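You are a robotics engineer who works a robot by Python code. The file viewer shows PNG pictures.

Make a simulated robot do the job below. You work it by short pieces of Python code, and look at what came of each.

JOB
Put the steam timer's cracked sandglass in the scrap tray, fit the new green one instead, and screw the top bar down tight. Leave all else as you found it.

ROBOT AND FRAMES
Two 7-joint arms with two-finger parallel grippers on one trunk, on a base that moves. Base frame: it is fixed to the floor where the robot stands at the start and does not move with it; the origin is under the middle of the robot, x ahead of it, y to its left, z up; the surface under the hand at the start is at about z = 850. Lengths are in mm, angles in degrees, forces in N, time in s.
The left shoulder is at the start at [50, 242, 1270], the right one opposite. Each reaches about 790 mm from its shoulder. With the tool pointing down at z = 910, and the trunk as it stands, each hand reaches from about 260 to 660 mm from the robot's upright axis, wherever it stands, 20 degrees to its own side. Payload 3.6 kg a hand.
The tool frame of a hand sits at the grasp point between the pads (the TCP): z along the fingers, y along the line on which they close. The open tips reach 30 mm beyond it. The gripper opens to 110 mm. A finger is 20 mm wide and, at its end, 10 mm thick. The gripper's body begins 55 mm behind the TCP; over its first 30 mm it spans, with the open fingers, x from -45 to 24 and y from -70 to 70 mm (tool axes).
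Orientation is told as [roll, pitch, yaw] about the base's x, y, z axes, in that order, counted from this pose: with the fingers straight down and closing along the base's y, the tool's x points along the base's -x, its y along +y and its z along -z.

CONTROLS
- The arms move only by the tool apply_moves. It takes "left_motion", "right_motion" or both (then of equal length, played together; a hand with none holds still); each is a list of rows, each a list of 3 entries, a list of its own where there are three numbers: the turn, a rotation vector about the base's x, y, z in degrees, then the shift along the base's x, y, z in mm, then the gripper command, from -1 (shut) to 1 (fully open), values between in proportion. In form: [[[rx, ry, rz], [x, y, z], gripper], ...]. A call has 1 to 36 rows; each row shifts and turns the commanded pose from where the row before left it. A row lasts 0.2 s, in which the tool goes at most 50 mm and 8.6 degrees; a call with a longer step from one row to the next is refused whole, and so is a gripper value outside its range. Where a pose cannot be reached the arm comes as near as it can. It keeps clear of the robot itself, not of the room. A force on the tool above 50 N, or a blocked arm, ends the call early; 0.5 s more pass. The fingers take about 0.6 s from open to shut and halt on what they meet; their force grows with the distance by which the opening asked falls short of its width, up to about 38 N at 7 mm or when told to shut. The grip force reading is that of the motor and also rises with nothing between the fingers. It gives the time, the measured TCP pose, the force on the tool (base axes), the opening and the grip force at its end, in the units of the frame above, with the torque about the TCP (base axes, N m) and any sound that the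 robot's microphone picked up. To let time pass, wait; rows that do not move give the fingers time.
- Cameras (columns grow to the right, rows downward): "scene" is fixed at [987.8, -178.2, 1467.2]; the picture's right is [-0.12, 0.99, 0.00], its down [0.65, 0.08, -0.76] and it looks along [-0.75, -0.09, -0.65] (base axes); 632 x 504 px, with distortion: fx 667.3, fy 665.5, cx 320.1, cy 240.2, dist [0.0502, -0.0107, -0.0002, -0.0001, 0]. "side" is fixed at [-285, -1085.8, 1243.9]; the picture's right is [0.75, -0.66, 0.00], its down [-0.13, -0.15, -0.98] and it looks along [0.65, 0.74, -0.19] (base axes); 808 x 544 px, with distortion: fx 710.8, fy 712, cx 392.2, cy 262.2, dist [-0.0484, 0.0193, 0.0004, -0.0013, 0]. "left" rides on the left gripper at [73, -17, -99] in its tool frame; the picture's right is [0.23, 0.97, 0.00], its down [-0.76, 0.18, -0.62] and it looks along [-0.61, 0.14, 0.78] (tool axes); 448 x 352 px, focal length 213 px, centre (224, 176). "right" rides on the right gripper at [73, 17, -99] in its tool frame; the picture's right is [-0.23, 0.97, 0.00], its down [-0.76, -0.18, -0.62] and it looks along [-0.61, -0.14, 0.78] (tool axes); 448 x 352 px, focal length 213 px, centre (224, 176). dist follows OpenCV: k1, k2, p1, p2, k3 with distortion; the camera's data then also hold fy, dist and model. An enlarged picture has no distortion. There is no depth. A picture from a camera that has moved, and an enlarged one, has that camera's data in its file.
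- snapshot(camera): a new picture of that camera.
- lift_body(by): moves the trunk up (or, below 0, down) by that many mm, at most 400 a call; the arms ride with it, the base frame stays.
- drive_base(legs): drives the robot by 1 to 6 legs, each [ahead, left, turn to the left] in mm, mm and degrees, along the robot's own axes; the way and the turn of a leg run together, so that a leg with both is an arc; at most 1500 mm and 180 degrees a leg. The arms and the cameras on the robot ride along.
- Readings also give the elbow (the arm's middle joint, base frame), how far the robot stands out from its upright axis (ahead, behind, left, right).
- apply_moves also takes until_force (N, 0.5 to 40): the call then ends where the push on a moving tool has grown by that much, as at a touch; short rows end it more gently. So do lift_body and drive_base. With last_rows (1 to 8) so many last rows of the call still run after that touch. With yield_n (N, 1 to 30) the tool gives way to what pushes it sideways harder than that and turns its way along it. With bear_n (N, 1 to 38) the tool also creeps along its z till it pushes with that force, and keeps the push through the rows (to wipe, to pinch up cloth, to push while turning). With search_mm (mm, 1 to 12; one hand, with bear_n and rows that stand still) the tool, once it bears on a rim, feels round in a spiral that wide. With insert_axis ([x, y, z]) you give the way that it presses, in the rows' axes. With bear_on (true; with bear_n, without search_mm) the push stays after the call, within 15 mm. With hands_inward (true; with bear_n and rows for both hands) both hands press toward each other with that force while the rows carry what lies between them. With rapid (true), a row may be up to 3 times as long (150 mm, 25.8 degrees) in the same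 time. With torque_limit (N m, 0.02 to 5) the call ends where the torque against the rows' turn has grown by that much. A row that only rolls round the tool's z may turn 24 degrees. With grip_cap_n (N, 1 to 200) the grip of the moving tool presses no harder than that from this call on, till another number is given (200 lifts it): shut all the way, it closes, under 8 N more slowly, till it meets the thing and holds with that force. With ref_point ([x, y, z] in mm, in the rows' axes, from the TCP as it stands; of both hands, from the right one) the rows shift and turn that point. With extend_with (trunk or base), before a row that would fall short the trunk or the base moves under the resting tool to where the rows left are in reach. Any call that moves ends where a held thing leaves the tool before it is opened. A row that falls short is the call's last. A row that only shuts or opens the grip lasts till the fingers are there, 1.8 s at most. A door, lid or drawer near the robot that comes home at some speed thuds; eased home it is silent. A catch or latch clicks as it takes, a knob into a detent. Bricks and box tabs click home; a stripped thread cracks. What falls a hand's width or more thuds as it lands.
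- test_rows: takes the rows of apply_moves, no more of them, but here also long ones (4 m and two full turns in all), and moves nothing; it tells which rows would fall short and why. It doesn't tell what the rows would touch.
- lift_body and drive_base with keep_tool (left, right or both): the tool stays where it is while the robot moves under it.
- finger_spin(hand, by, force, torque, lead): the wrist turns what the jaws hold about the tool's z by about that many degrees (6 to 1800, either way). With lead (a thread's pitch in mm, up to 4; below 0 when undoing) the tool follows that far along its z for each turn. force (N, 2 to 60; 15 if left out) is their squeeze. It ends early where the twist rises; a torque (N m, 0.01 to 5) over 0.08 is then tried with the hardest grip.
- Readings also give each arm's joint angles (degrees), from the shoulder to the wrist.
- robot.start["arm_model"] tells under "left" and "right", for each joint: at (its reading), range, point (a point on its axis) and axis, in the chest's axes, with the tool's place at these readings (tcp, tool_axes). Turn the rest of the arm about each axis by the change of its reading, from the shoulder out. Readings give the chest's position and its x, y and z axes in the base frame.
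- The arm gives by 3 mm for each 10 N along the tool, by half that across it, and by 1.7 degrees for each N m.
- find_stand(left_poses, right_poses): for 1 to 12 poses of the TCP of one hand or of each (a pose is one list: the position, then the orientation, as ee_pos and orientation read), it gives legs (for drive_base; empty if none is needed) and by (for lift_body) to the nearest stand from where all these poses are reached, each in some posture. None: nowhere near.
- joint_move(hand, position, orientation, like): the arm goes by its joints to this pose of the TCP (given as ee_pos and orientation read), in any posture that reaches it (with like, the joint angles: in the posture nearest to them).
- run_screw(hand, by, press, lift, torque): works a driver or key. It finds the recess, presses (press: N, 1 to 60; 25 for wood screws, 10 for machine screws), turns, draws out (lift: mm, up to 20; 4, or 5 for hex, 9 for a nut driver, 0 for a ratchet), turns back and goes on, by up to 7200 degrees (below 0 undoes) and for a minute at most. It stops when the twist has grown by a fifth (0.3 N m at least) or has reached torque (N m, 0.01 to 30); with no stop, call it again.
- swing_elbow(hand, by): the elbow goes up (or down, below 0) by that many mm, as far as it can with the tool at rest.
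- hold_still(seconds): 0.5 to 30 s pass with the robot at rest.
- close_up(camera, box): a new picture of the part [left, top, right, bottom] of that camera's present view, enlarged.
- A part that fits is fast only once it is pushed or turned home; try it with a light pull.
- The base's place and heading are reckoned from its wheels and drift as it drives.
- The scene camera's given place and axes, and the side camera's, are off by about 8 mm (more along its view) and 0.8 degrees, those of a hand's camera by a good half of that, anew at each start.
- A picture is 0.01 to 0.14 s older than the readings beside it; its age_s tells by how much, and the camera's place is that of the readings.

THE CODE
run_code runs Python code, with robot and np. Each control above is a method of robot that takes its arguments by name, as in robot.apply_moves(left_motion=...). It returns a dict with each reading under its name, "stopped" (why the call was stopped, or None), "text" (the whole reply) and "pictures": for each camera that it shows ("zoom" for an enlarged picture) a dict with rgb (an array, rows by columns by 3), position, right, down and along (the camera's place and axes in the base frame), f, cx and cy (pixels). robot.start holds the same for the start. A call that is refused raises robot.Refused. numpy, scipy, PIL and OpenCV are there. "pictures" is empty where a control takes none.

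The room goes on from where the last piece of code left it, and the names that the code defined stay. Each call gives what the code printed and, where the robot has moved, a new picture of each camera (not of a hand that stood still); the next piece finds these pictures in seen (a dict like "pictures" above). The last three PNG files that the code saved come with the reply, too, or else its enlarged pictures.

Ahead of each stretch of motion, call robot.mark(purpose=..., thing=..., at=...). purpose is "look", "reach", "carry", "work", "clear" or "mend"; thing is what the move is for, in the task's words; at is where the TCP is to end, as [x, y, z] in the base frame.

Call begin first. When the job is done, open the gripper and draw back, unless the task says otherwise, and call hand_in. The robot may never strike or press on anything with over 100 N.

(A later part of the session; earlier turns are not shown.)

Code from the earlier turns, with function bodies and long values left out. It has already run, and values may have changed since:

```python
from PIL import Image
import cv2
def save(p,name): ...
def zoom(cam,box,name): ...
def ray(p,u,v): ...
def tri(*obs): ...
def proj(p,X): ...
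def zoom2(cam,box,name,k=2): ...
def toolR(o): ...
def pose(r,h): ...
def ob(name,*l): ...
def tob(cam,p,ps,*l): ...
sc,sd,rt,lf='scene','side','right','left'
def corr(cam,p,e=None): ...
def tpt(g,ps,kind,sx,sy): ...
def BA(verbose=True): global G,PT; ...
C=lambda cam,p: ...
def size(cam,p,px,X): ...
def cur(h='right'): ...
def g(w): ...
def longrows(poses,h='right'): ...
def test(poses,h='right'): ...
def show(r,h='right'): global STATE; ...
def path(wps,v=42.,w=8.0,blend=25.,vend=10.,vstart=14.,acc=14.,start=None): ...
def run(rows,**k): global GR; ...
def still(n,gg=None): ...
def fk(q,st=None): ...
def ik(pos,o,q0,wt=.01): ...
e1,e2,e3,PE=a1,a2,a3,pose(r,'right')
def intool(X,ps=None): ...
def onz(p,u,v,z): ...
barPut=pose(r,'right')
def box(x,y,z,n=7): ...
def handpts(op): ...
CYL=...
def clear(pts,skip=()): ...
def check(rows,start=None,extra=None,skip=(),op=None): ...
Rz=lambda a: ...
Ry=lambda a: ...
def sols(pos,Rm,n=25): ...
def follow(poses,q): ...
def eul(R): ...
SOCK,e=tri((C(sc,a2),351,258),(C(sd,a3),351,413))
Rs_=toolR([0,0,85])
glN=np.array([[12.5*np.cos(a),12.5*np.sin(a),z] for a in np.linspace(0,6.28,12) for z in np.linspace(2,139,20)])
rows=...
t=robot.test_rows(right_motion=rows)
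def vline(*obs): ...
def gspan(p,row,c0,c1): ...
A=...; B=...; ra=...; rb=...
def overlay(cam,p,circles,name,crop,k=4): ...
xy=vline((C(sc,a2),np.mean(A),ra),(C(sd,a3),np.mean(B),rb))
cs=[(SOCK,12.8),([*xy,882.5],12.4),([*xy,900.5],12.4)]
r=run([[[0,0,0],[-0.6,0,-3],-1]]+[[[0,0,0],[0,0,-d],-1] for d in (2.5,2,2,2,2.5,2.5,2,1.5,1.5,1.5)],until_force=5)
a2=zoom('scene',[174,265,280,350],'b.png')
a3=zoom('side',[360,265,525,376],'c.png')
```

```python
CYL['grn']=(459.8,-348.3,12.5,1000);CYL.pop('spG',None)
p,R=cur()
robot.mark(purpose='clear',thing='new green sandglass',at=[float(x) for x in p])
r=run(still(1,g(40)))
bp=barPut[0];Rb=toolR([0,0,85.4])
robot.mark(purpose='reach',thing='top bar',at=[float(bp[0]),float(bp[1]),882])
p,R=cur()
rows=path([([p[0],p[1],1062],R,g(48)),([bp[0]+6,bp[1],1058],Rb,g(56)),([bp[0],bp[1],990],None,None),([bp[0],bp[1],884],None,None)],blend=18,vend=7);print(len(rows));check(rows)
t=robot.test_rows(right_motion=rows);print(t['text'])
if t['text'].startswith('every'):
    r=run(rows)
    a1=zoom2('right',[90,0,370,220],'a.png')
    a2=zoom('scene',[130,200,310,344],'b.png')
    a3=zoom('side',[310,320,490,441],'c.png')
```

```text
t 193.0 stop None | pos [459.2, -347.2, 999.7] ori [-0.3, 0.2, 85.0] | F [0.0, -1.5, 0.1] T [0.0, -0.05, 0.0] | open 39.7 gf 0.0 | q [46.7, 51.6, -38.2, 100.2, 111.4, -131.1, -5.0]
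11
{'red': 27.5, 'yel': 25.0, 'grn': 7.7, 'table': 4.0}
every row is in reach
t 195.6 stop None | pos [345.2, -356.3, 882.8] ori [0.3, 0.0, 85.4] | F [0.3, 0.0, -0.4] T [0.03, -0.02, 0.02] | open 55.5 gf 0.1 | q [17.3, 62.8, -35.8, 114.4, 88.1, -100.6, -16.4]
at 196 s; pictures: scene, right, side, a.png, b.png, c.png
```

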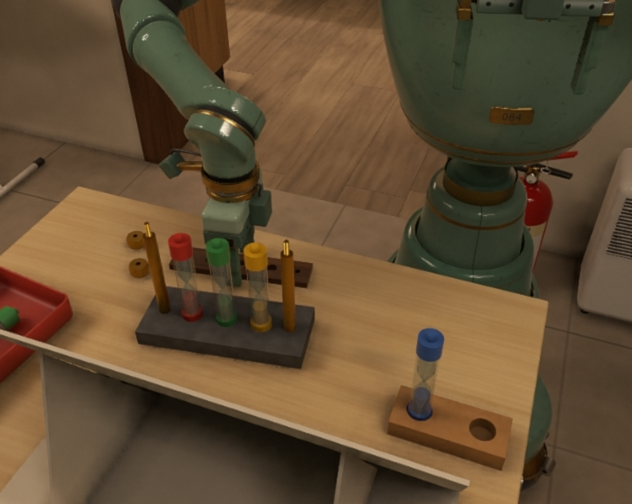

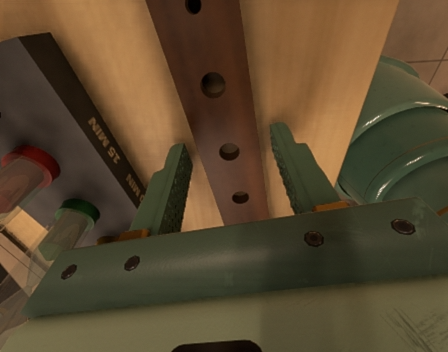

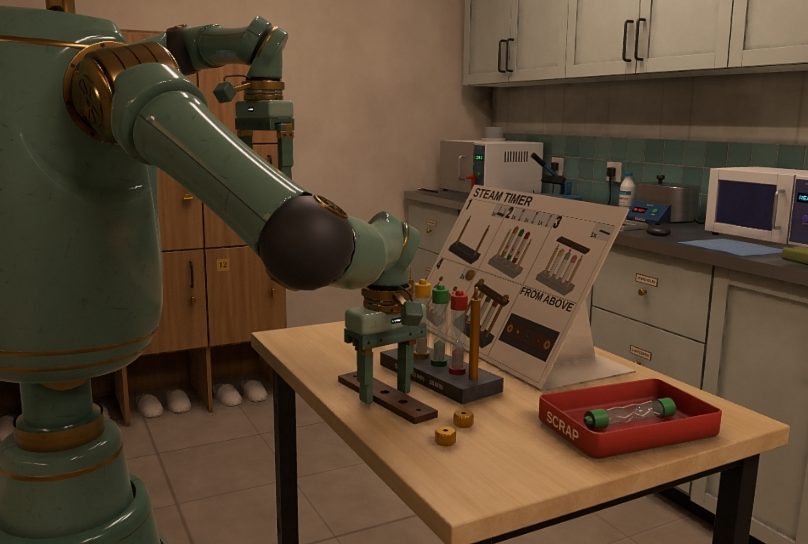

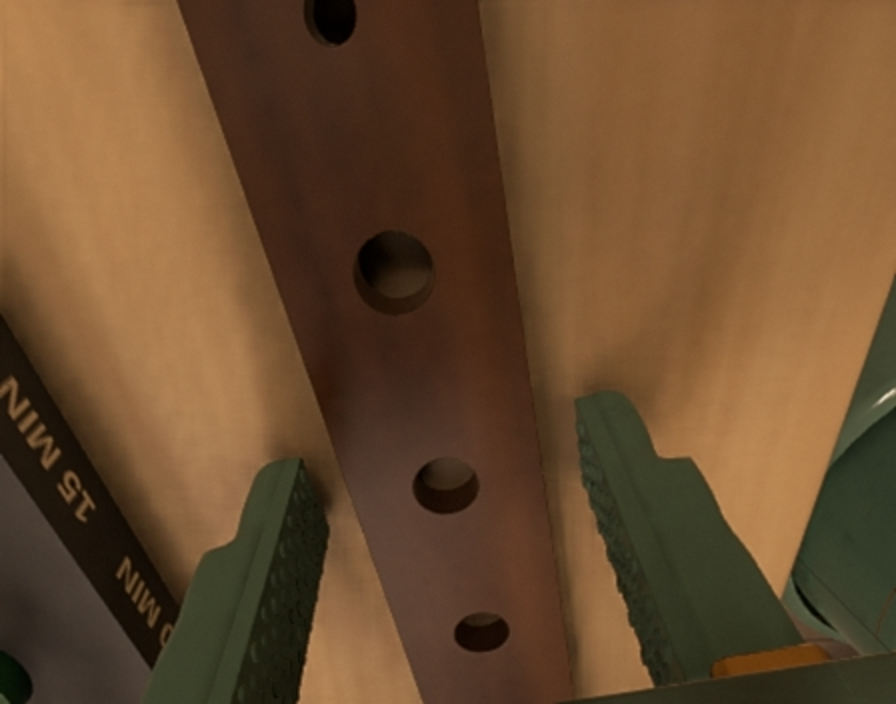

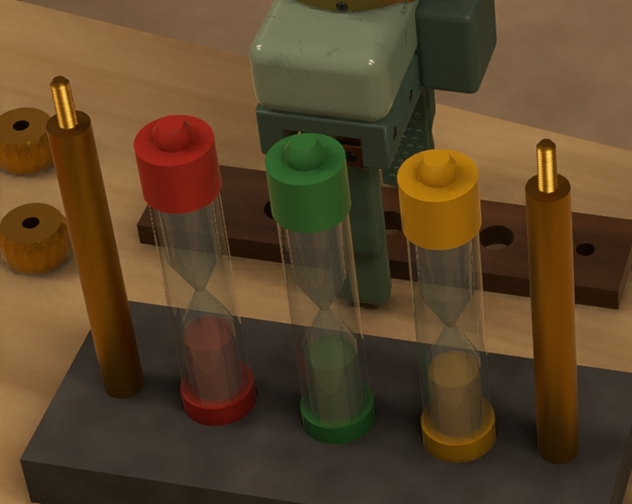

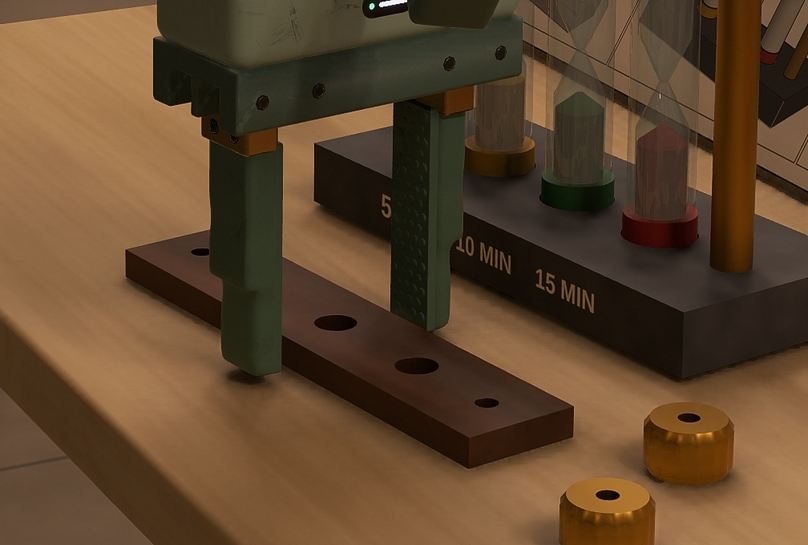

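```python
k2=zoom('scene',[160,205,280,300],'b.png');k3=zoom('side',[380,260,515,351],'c.png')
r=run([[[0,0,0],[0,0.8,-1.7],g(47)]]+still(2,-1),grip_cap_n=25)
if 37<r['right_opening']<41:
    p,R=cur();Rb=toolR([0,0,84.9]);top=np.array([459.7,-348.8,1046])
    robot.mark(purpose='carry',thing='top bar',at=[459.7,-348.8,1024])
    rows=path([([p[0],p[1],1000],R,None),([p[0]+5,p[1],1072],Rb,None),([top[0],top[1],1072],None,None),(top,None,None)],blend=18,vstart=8,vend=5,acc=12);print(len(rows))
    barT=box((-95,95),(-20,20),(21,31),15);check(rows,None,barT,(),40)
    t=robot.test_rows(right_motion=rows);print(t['text'])
    if t['text'].startswith('every'):
        r=run(rows)
        a1=zoom2('right',[90,0,370,220],'a.png')
        a2=zoom('scene',[120,170,315,290],'b.png')
        a3=zoom('side',[380,235,515,326],'c.png')
```

```text
t 196.8 stop None | pos [347.0, -354.8, 881.6] ori [0.4, 0.0, 85.4] | F [-0.3, -1.0, -0.3] T [-0.01, 0.01, 0.03] | open 39.7 gf 22.2 | q [17.5, 62.5, -35.9, 114.2, 88.2, -100.8, -16.3]
12
{'studR': 4.0, 'studL': 4.0, 'red': 15.0, 'yel': 15.0, 'nR': 24.8, 'grn': 15.0, 'table': 2.9}
every row is in reach
t 199.5 stop None | pos [457.1, -348.8, 1047.7] ori [-0.1, 0.1, 85.0] | F [-0.1, -0.4, -0.7] T [0.01, 0.0, -0.02] | open 39.7 gf 22.1 | q [54.0, 54.4, -40.8, 102.3, 122.2, -137.5, 2.1]
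at 200 s; pictures: scene, right, side, a.png, b.png, c.png
```

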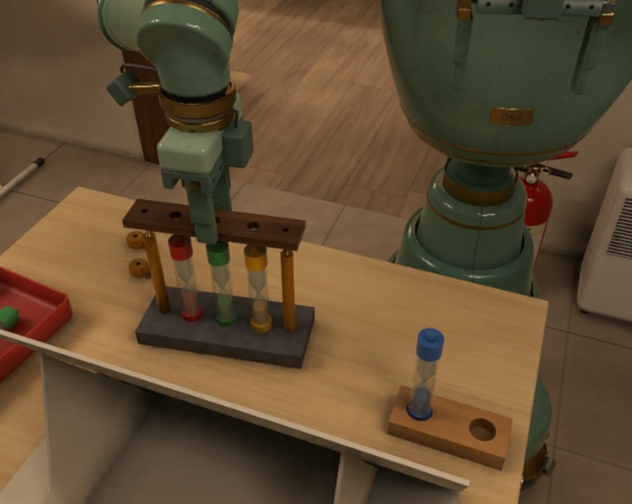

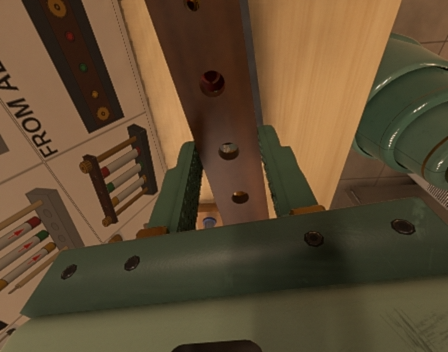

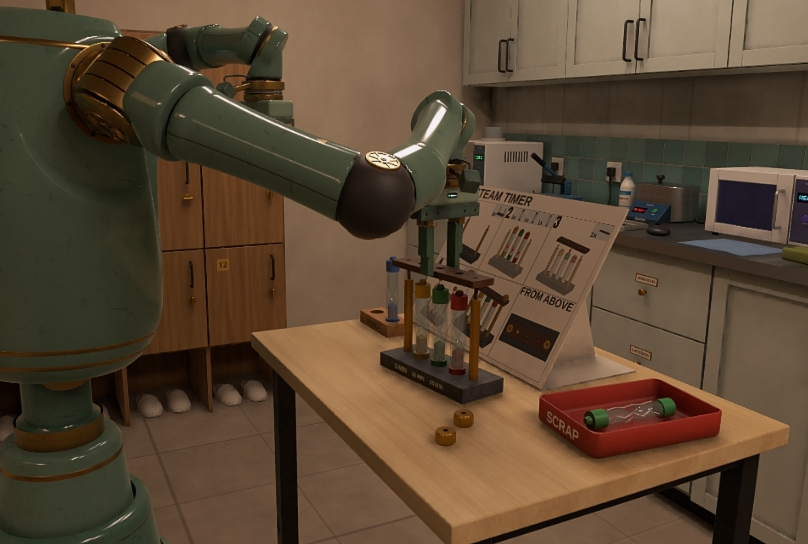

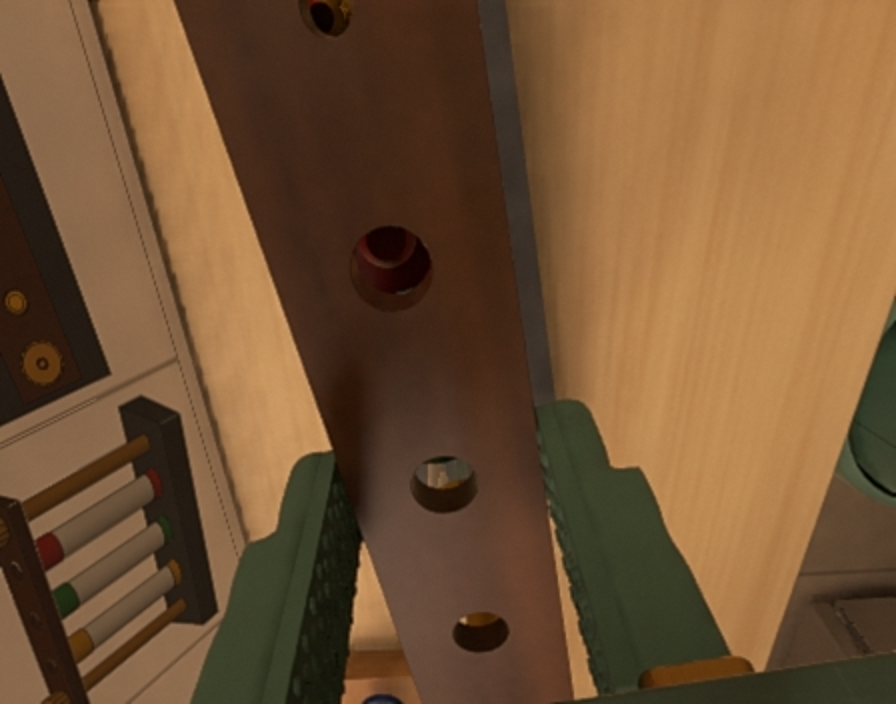

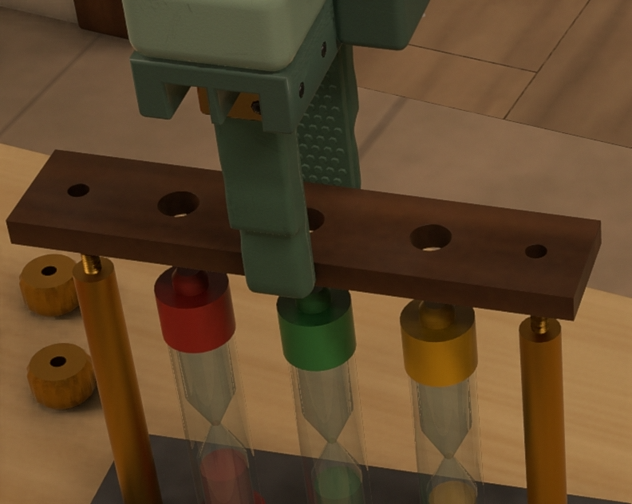

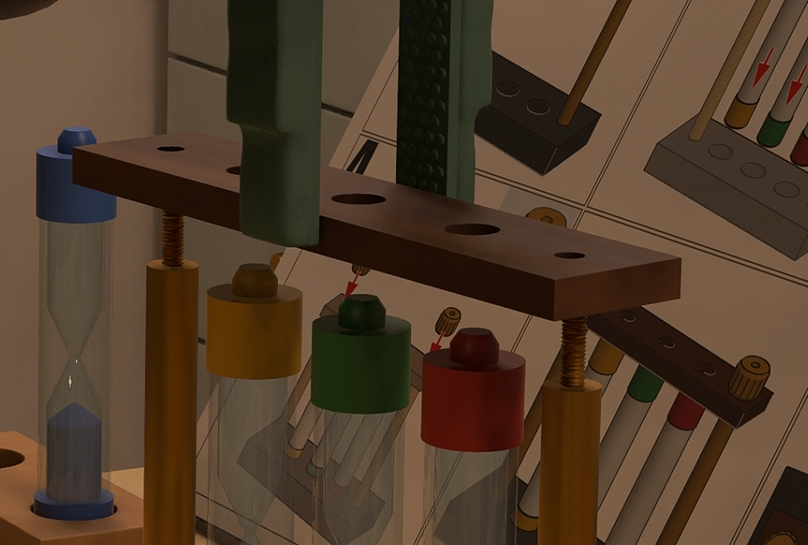

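```python
HR,e1_=tri((C(sc,a2),78,190),(C(sd,a3),570,255.5));HL,e2_=tri((C(sc,a2),536,251.5),(C(sd,a3),171,149));print(HR,e1_,HL,e2_)
SR=vline((C(sc,a2),92.5,266),(C(sd,a3),573,350));SL=vline((C(sc,a2),540.5,324),(C(sd,a3),173,240));print(SR,SL)
SR2=tri((C(sc,e2),84,228),(C(sd,e3),574,311))[0];SL2=tri((C(sc,e2),539.5,287),(C(sd,e3),173.5,198))[0];print(SR2,SL2)
cs=[(HR,3.6),(HL,3.6),([*SR2[:2],992.5],6.8),([*SL2[:2],992.7],6.8)]
overlay(sc,a2,cs,'a.png',[20,160,170,300]);overlay(sc,a2,cs,'b.png',[470,220,620,360])
overlay(sd,a3,cs,'c.png',[500,240,650,400]);overlay(sd,a3,cs,'d.png',[100,130,250,290])
im=np.vstack([np.hstack([np.array(Image.open(f)) for f in fs]) for fs in (('a.png','b.png'),('c.png','d.png'))])
import os
for f in 'abcd': os.remove(f+'.png')
Image.fromarray(im).save('e.png')
```

```text
[ 450.  -426.9 1024.4] [0.0, 0.0] [ 465.  -271.5 1024.4] [0.1, 0.1]
[ 452.42 -426.48] [ 467.03 -270.52]
[ 452.7 -426.4 1010.5] [ 466.7 -270.6 1010.9]
at 200 s; pictures: e.png
```

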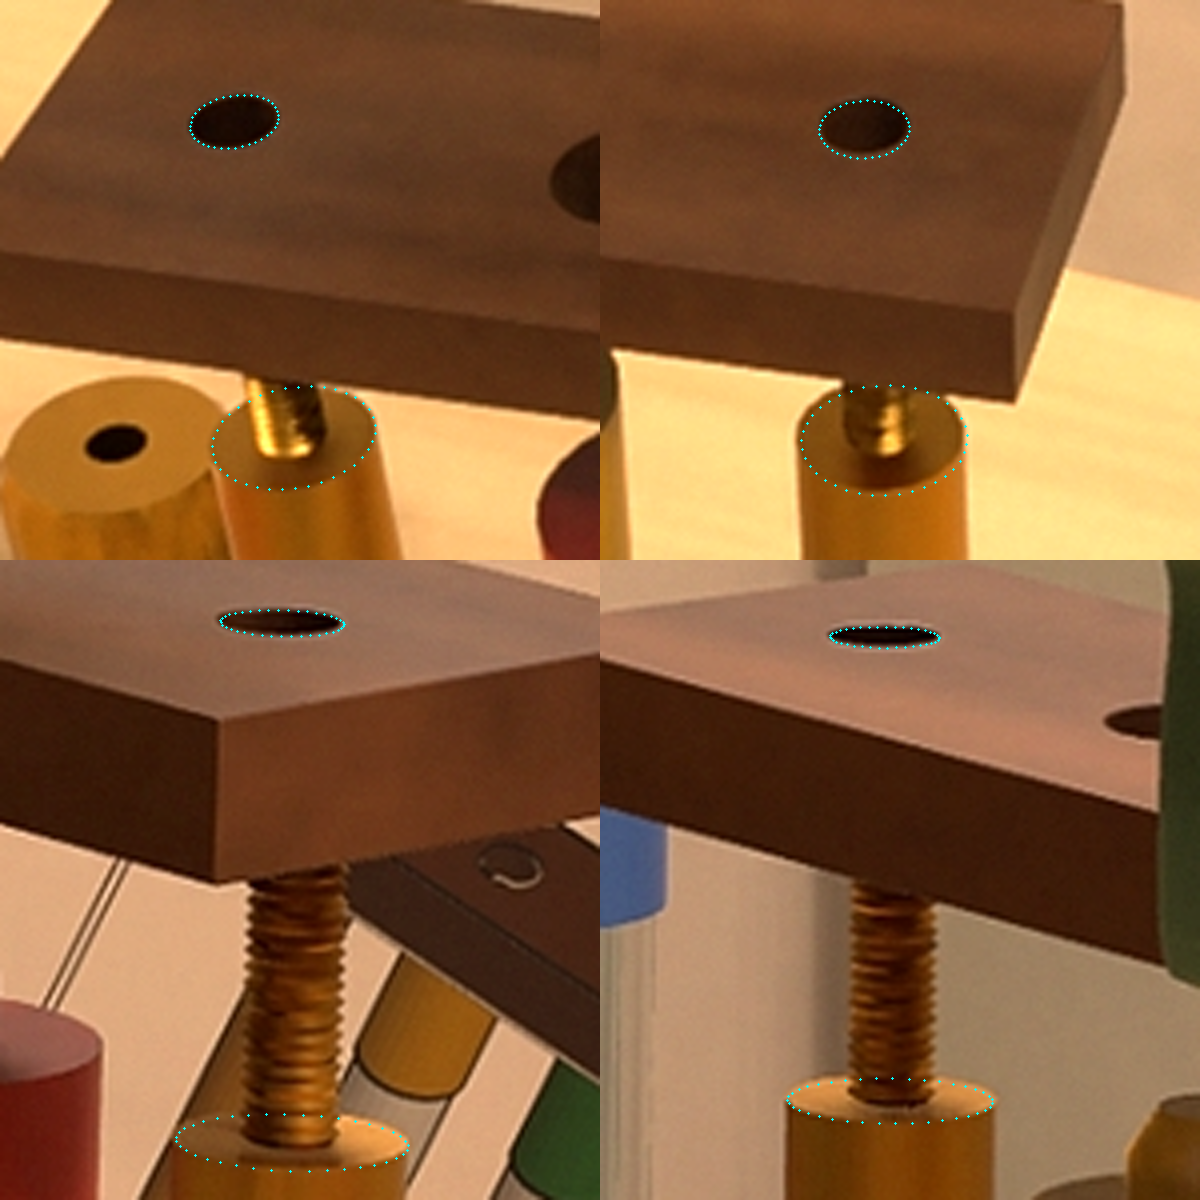

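```python
def dark(p,u,v,ru,rv,frac=.55):
    u,v=int(round(u)),int(round(v))
    for _ in range(3):
        a=cv2.GaussianBlur(p['rgb'][v-rv:v+rv+1,u-ru:u+ru+1,0].astype(float),(0,0),.7)
        bg=np.median(np.r_[a[0],a[-1],a[:,0],a[:,-1]]);m=(a<a.min()+(bg-a.min())*frac).astype('uint8')
        n,lab,st,ce=cv2.connectedComponentsWithStats(m);k=1+np.argmax(st[1:,4]);c=ce[k]+[u-ru,v-rv];u,v=int(round(c[0])),int(round(c[1]))
    return c
p0=cur()[0]
robot.mark(purpose='work',thing='top bar',at=[459.4,-348.2,1025])
r=run([[[0,0,0.3],[1.7,0.5,-1.5],-1]])
def holes():
    global a2,a3
    a2=zoom('scene',[120,170,315,290],'b.png');a3=zoom('side',[380,235,515,326],'c.png');out=[]
    for H,Sx in ((HR,SR2),(HL,SL2)):
        Hp=H+cur()[0]-p0
        ua=dark(a2,*proj(C(sc,a2),Hp),20,14);ub=dark(a3,*proj(C(sd,a3),Hp),24,7)
        X,e=tri((C(sc,a2),*ua),(C(sd,a3),*ub));print(ua.round(1),ub.round(1),X,e,'to stud',(Sx-X).round(2));out.append(Sx-X)
    return out
dd=holes()
```

```text
t 200.0 stop None | pos [458.5, -347.2, 1046.5] ori [0.0, 0.0, 85.0] | F [0.2, -0.1, 0.3] T [0.01, 0.04, 0.0] | open 39.7 gf 22.6 | q [54.1, 53.9, -40.9, 101.6, 121.8, -137.5, 1.8]
[ 79.9 199. ] [573.2 259.5] [ 452.6 -425.7 1022.8] [0.1, 0.1] to stud [  0.1  -0.7 -12.3]
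[538.5 260. ] [174.6 152.6] [ 467.4 -270.3 1023. ] [0.1, 0.1] to stud [ -0.7  -0.3 -12.1]
at 200 s; pictures: scene, side, b.png, c.png
```

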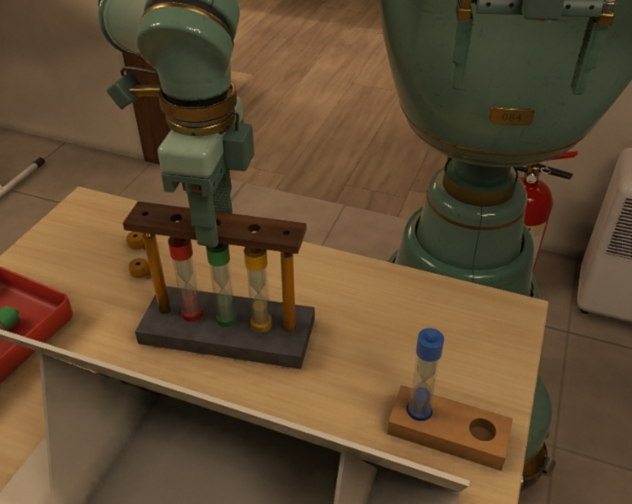

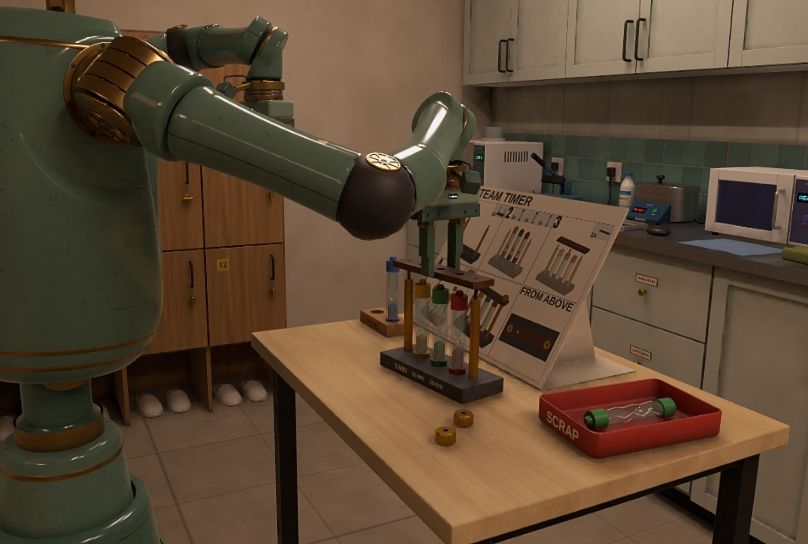

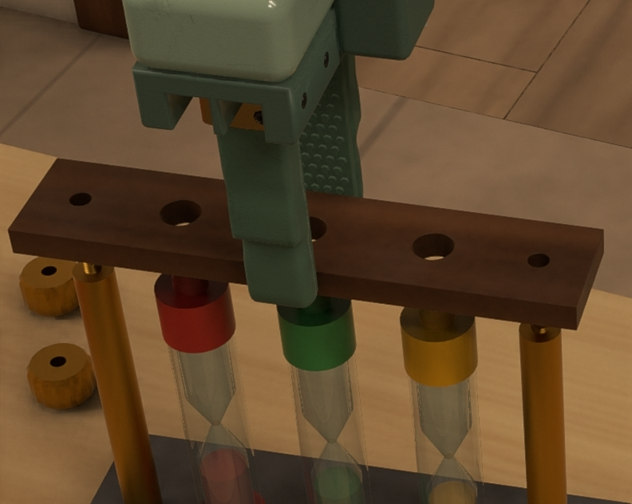

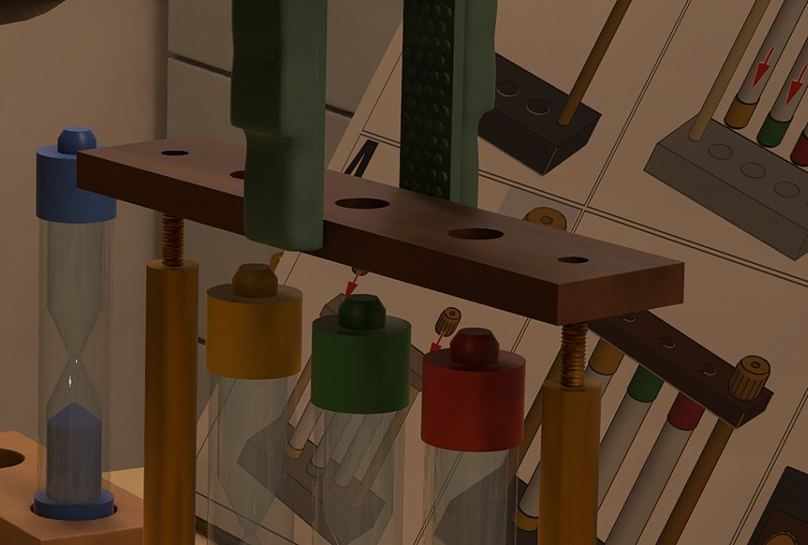

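```python
r=run([[[0,0,0.15],[-0.2,-0.3,-1.5],-1]]+[[[0,0,0],[0,0,-d],-1] for d in (1.5,1.5,2.5,3,3,2.5,2,2,1.5,1.5,1.5)],until_force=5)
a2=zoom('scene',[120,170,315,290],'b.png');a3=zoom('side',[380,235,515,326],'c.png')
```

```text
t 203.0 stop stopped in row 12 (right hand): the force on the tool changed by as much as was asked; the commanded pose now lies on the row's line, as far along as the tool got | pos [460.0, -348.8, 1025.1] ori [-0.2, -0.1, 85.0] | F [-1.9, -0.1, 1.7] T [0.01, 0.07, 0.14] | open 39.7 gf 22.4 | q [50.6, 52.8, -39.3, 100.8, 117.2, -134.9, -1.6]
at 203 s; pictures: scene, right, side, b.png, c.png
```

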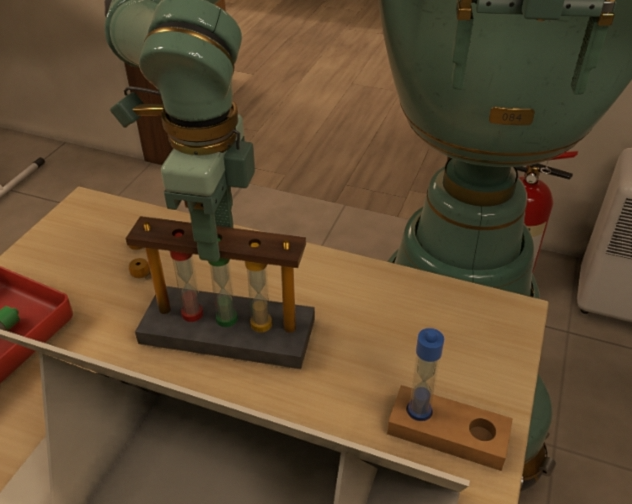

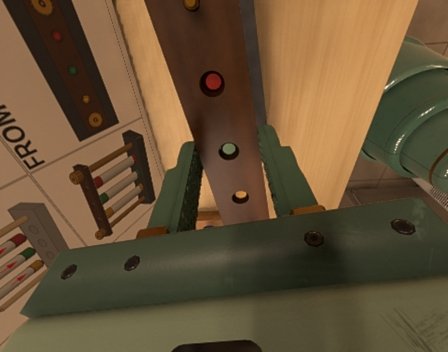

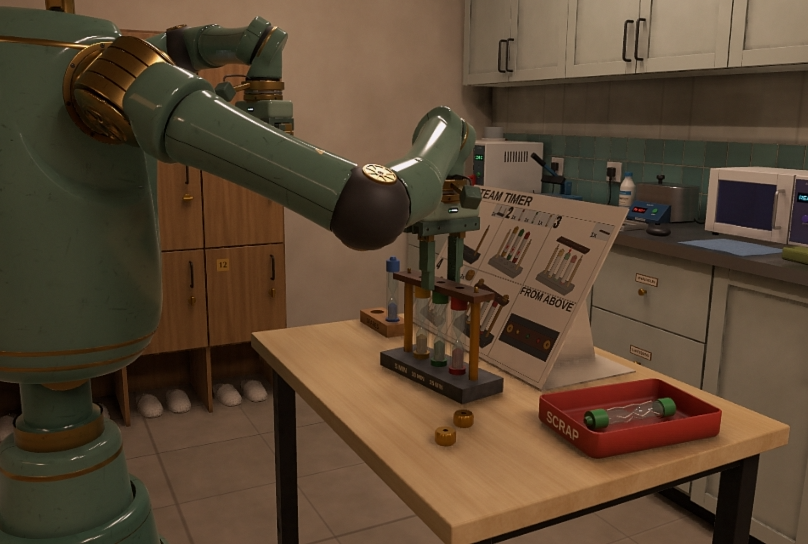

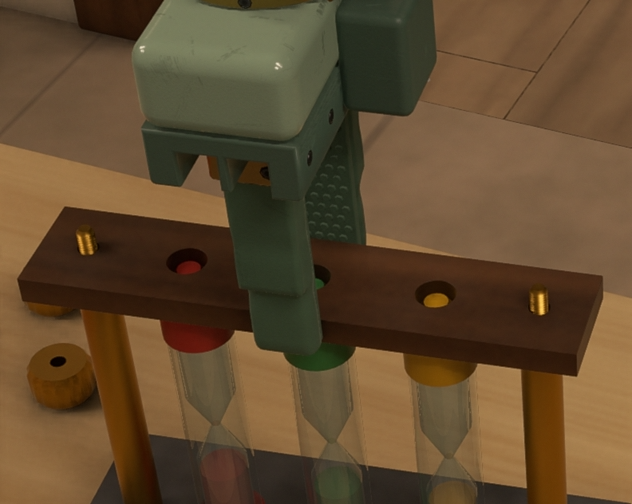

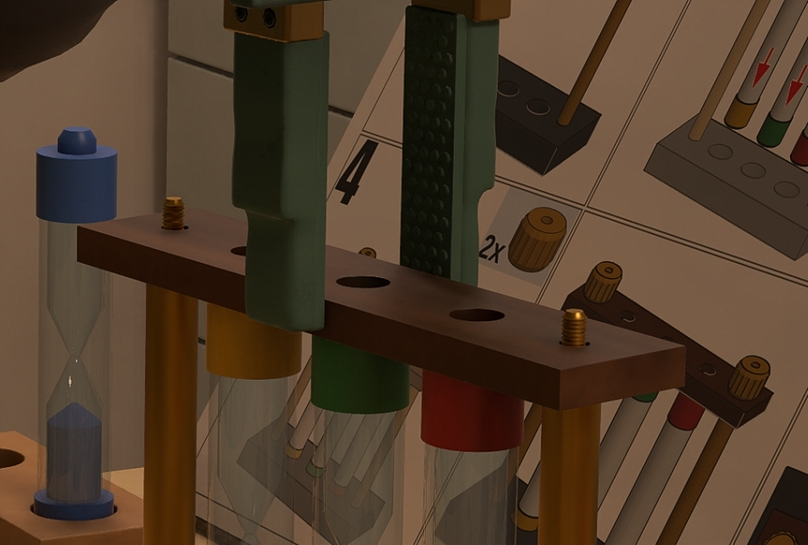

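```python
p,R=cur()
robot.mark(purpose='clear',thing='top bar',at=[float(x) for x in p])
r=run(still(1,g(54)))
for i,s_ in enumerate(np.linspace(-80,80,9)): CYL['bar%d'%i]=(459.6+.089*s_,-348.5+s_,25,1003)
robot.mark(purpose='reach',thing='right nut of the top bar',at=[367.5,-489,882])
p,R=cur();Rn=toolR([0,0,85])
rows=path([([p[0],p[1],1068],R,None),([380,-465,1062],Rn,g(46)),([367.5,-489,1000],None,g(42)),([367.5,-489,885],None,None)],blend=18,vend=7);print(len(rows));check(rows[1:],(p+rows[0][1],R))
t=robot.test_rows(right_motion=rows);print(t['text'])
if t['text'].startswith('every'):
    r=run(rows)
    a1=zoom2('right',[150,70,310,196],'a.png')
    m2=zoom('scene',[120,170,315,290],'b.png');m3=zoom('side',[380,235,515,326],'c.png')
    uv=dark(a1,*proj(C(rt,a1),[367.5,-489,866]),55,50);X=onz(C(rt,a1),*uv,866);print(uv,X,intool(X))
```

```text
t 203.6 stop None | pos [460.5, -349.6, 1023.9] ori [-0.1, -0.1, 85.0] | F [0.5, 0.6, 0.3] T [-0.01, 0.04, -0.01] | open 53.8 gf 0.0 | q [50.6, 52.7, -39.4, 100.7, 117.2, -134.9, -1.6]
12
{'studR': 23.1, 'red': 32.0, 'yel': 34.0, 'nR': 7.0, 'nL': 12.4, 'grn': 20.2, 'bar0': 16.2, 'bar1': 29.9, 'bar2': 17.9, 'bar3': 11.7, 'bar4': 11.5, 'bar5': 12.1, 'bar6': 20.0, 'bar7': 35.2, 'table': 5.0}
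every row is in reach
t 206.5 stop None | pos [367.3, -488.3, 886.4] ori [-0.3, -0.2, 85.1] | F [-0.4, 0.5, 0.1] T [-0.01, -0.02, 0.0] | open 41.4 gf 0.1 | q [11.9, 69.8, -24.8, 96.0, 94.4, -90.5, -44.0]
[449.76955307 454.56936685] [ 366.51 -488.51  866.  ] [ 0.35  0.88 20.39]
at 206 s; pictures: scene, right, side, a.png, b.png, c.png
```

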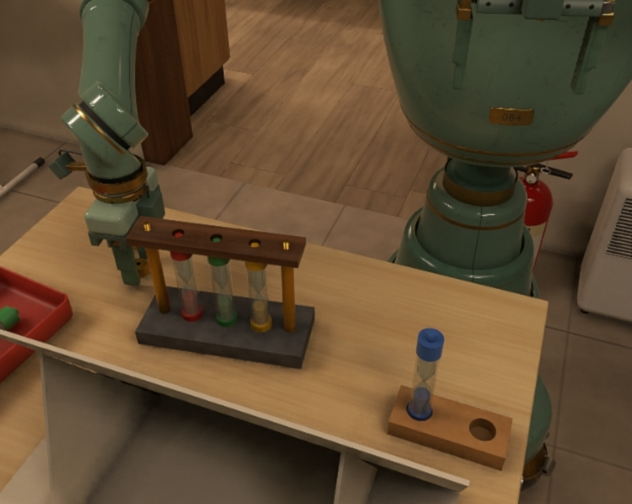

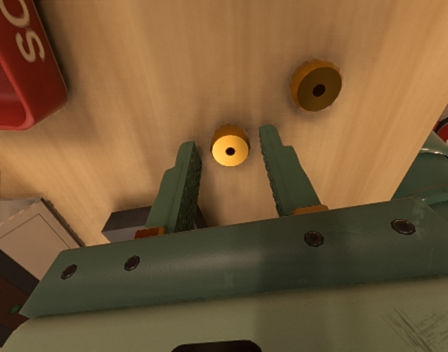

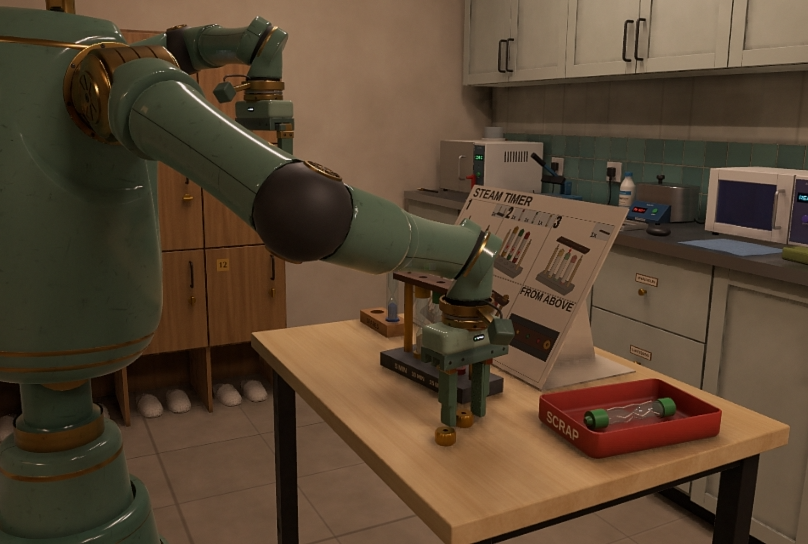

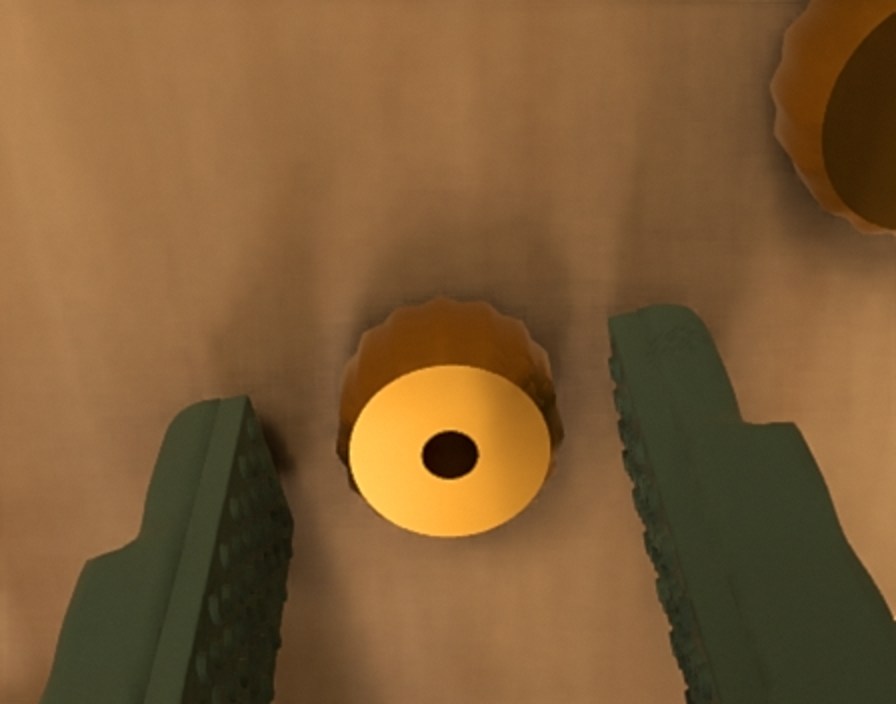

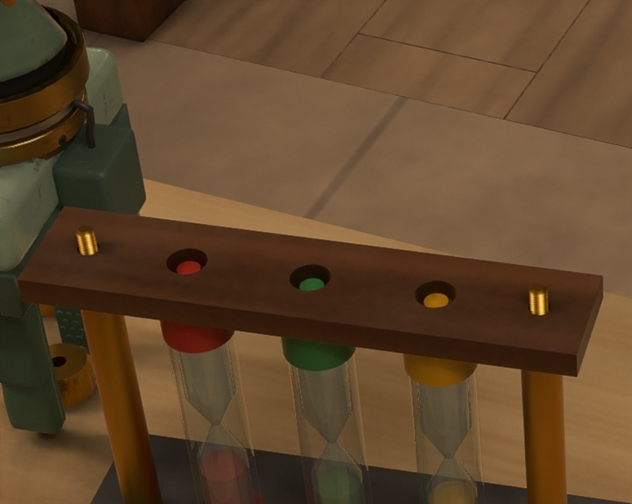

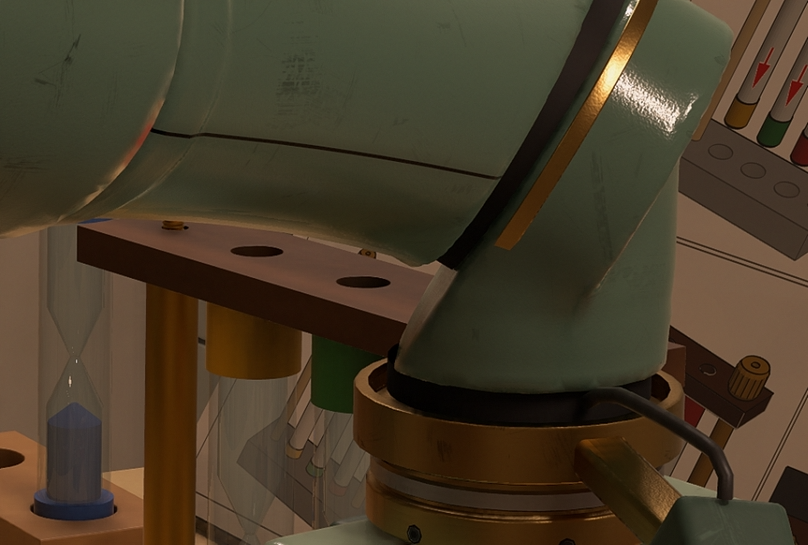

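```python
r=run([[[0,0,0],[-0.6,0,-2.6],g(34)]]+still(2,-1),grip_cap_n=18)
if 23<r['right_opening']<28:
    p,R=cur();top=np.array([452.3,-426.4,1048])
    robot.mark(purpose='carry',thing='right nut of the top bar',at=[452.5,-426.4,1040])
    rows=path([([p[0],p[1],985],R,None),([385,-476,1068],[0,0,130],None),([top[0],top[1],1072],[0,0,175],None),(top,[0,0,180],None)],blend=16,vstart=10,vend=5,acc=12);print(len(rows))
    nutT=box((-13,13),(-13,13),(18,34),5);check(rows,None,nutT,('nR',),26)
    t=robot.test_rows(right_motion=rows);print(t['text'])
    if t['text'].startswith('every'):
        r=run(rows)
        a1=zoom2('right',[150,70,310,196],'a.png')
        a2=zoom('scene',[100,165,206,250],'b.png')
        a3=zoom('side',[410,235,545,326],'c.png')
```

```text
t 208.0 stop None | pos [367.5, -489.0, 884.6] ori [-0.1, -0.2, 85.1] | F [0.2, -0.3, -0.2] T [-0.02, -0.02, 0.0] | open 24.6 gf 19.0 | q [12.1, 69.5, -24.9, 95.5, 94.4, -90.5, -44.2]
18
{'studR': 3.0, 'red': 17.0, 'nL': 19.1, 'grn': 43.5, 'bar0': 11.0, 'bar1': 11.0, 'bar2': 11.0, 'bar3': 16.5, 'bar4': 30.8, 'table': 3.8}
every row is in reach
t 212.1 stop None | pos [452.0, -425.6, 1047.7] ori [-0.2, 0.2, 180.1] | F [-0.4, -0.9, -0.5] T [-0.01, -0.01, 0.0] | open 24.5 gf 18.9 | q [44.3, 57.3, -25.7, 96.7, 121.2, -141.2, -104.5]
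at 212 s; pictures: scene, right, side, a.png, b.png, c.png
```

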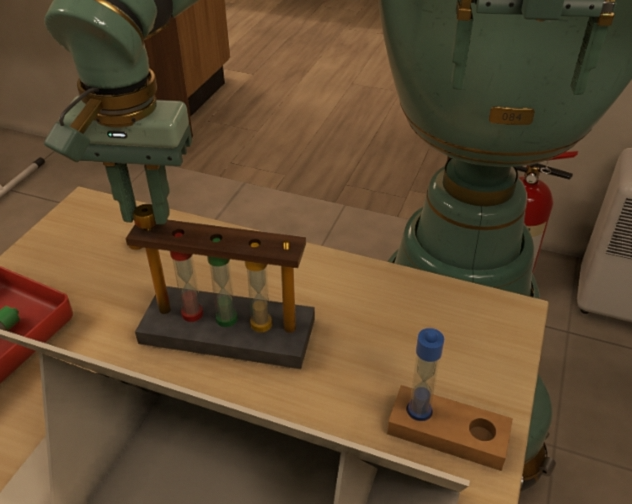

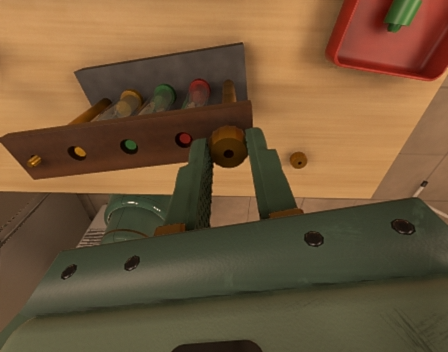

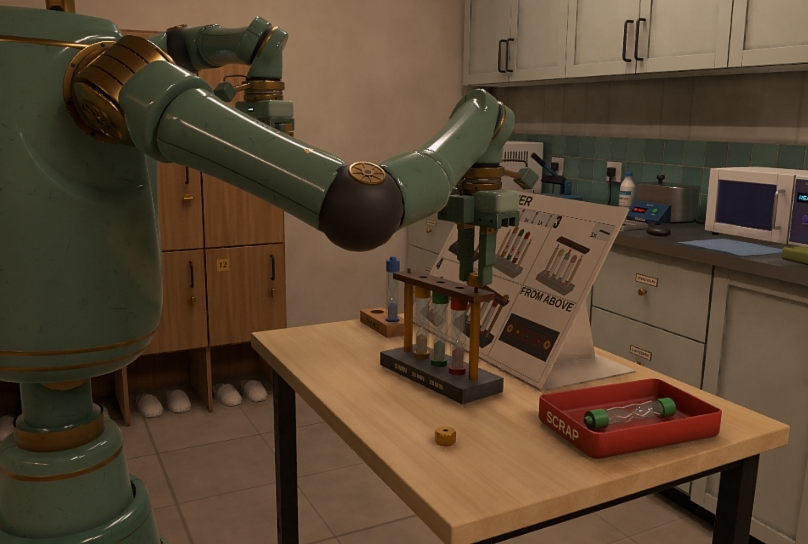

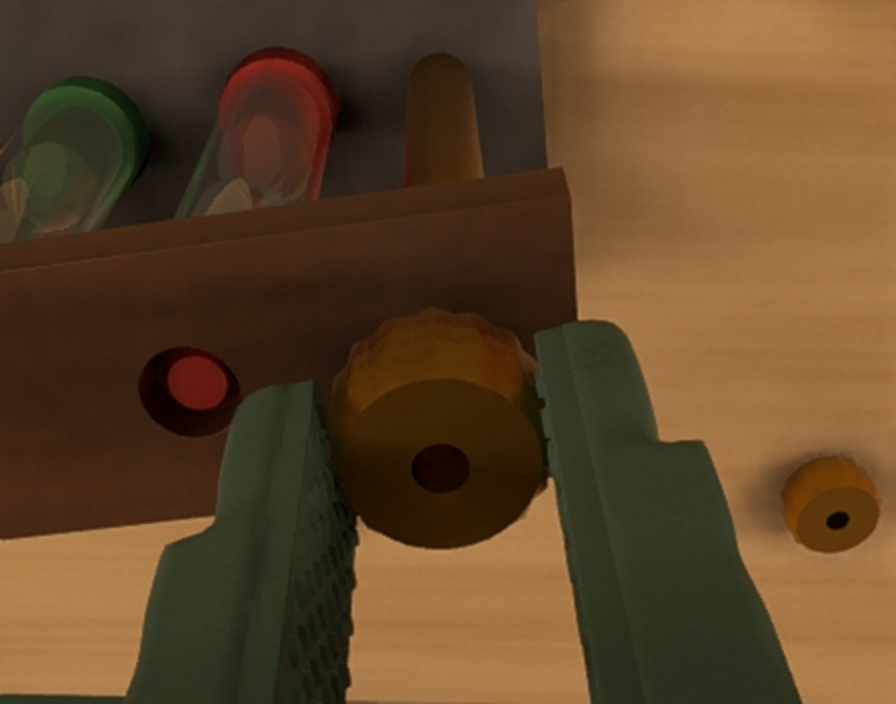

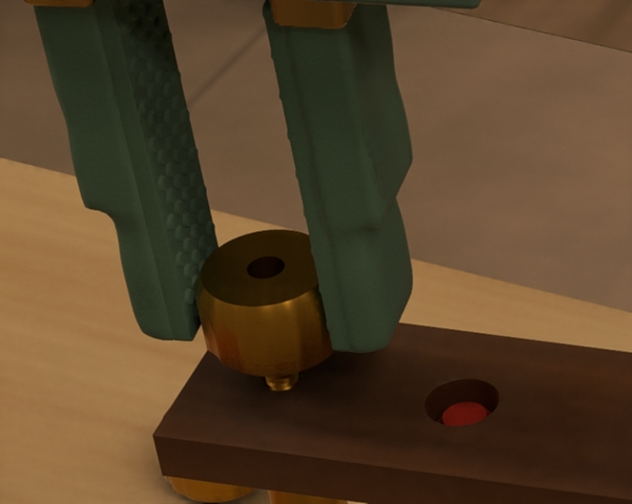

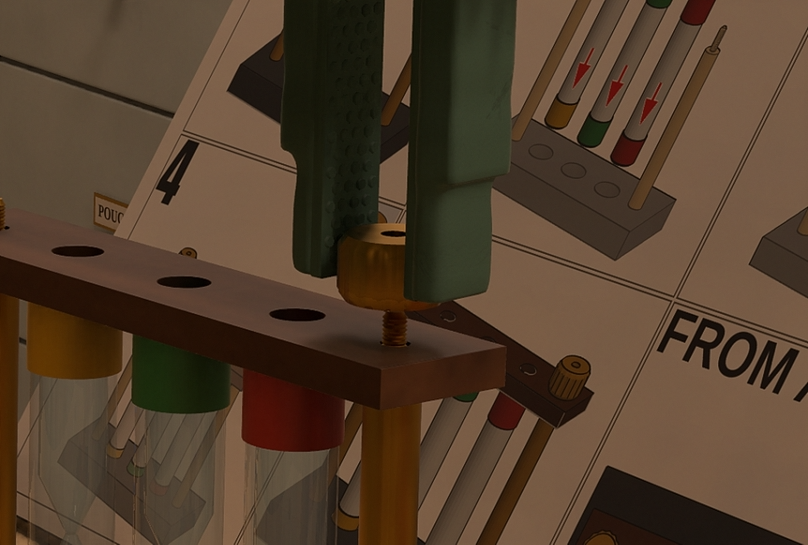

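```python
N,e=tri((C(sc,a2),266,267),(C(sd,a3),395,233.5));print(N,e,intool(N))
St=vline((C(sc,a2),282,381),(C(sd,a3),394.5,330));print(St,SR2)
print(intool(onz(C(rt,a1),441,468,N[2])))
cs=[(N,3.4),(N,11.8),(N-[0,0,14.5],13.4),([*SR2[:2],1002.5],3)]
overlay(sc,a2,cs,'b.png',[180,220,360,400]);overlay(sd,a3,cs,'c.png',[320,210,470,360])
```

```text
[ 453.8 -424.6 1028.8] [0.1, 0.1] [ 1.74 -0.93 18.91]
[ 452.12 -426.92] [ 452.7 -426.4 1010.5]
[ 1.67 -0.83 18.91]
at 212 s; pictures: b.png, c.png
```

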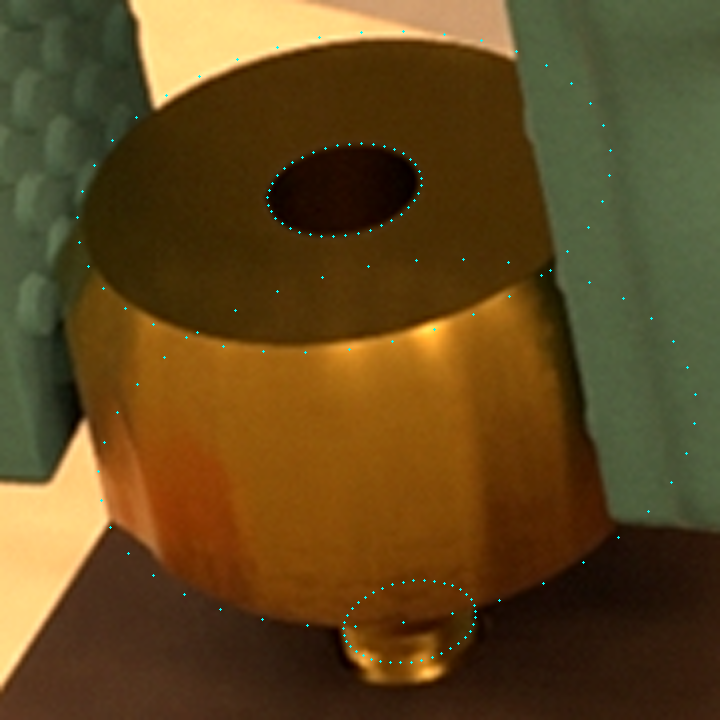

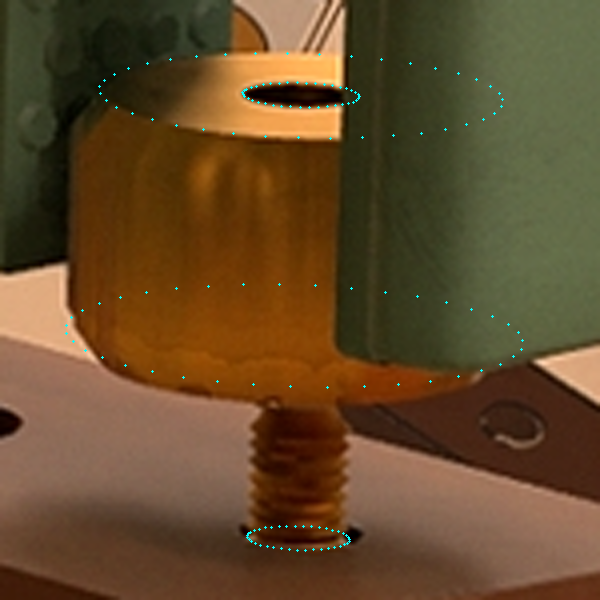

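```python
robot.mark(purpose='work',thing='right nut of the top bar',at=[451.5,-427,1037])
p0=cur()[0]
r=run([[[0,0,0],[-1.1,-1.6,-0.6],-1]])
a2=zoom('scene',[100,165,206,250],'b.png');a3=zoom('side',[410,235,545,326],'c.png')
Np=N+cur()[0]-p0
ua=dark(a2,*proj(C(sc,a2),Np),27,19);print(ua,onz(C(sc,a2),*ua,Np[2]),proj(C(sd,a3),Np))
```

```text
t 212.6 stop None | pos [450.5, -427.9, 1048.5] ori [-0.2, 0.2, 180.1] | F [0.2, -0.6, -1.0] T [-0.02, 0.02, 0.0] | open 24.5 gf 18.9 | q [43.9, 57.6, -25.3, 96.8, 121.2, -141.0, -104.8]
[254.91068581 260.44816587] [ 453.13 -426.67 1029.6 ] [397.79833915 232.42078249]
at 213 s; pictures: scene, side, b.png, c.png
```

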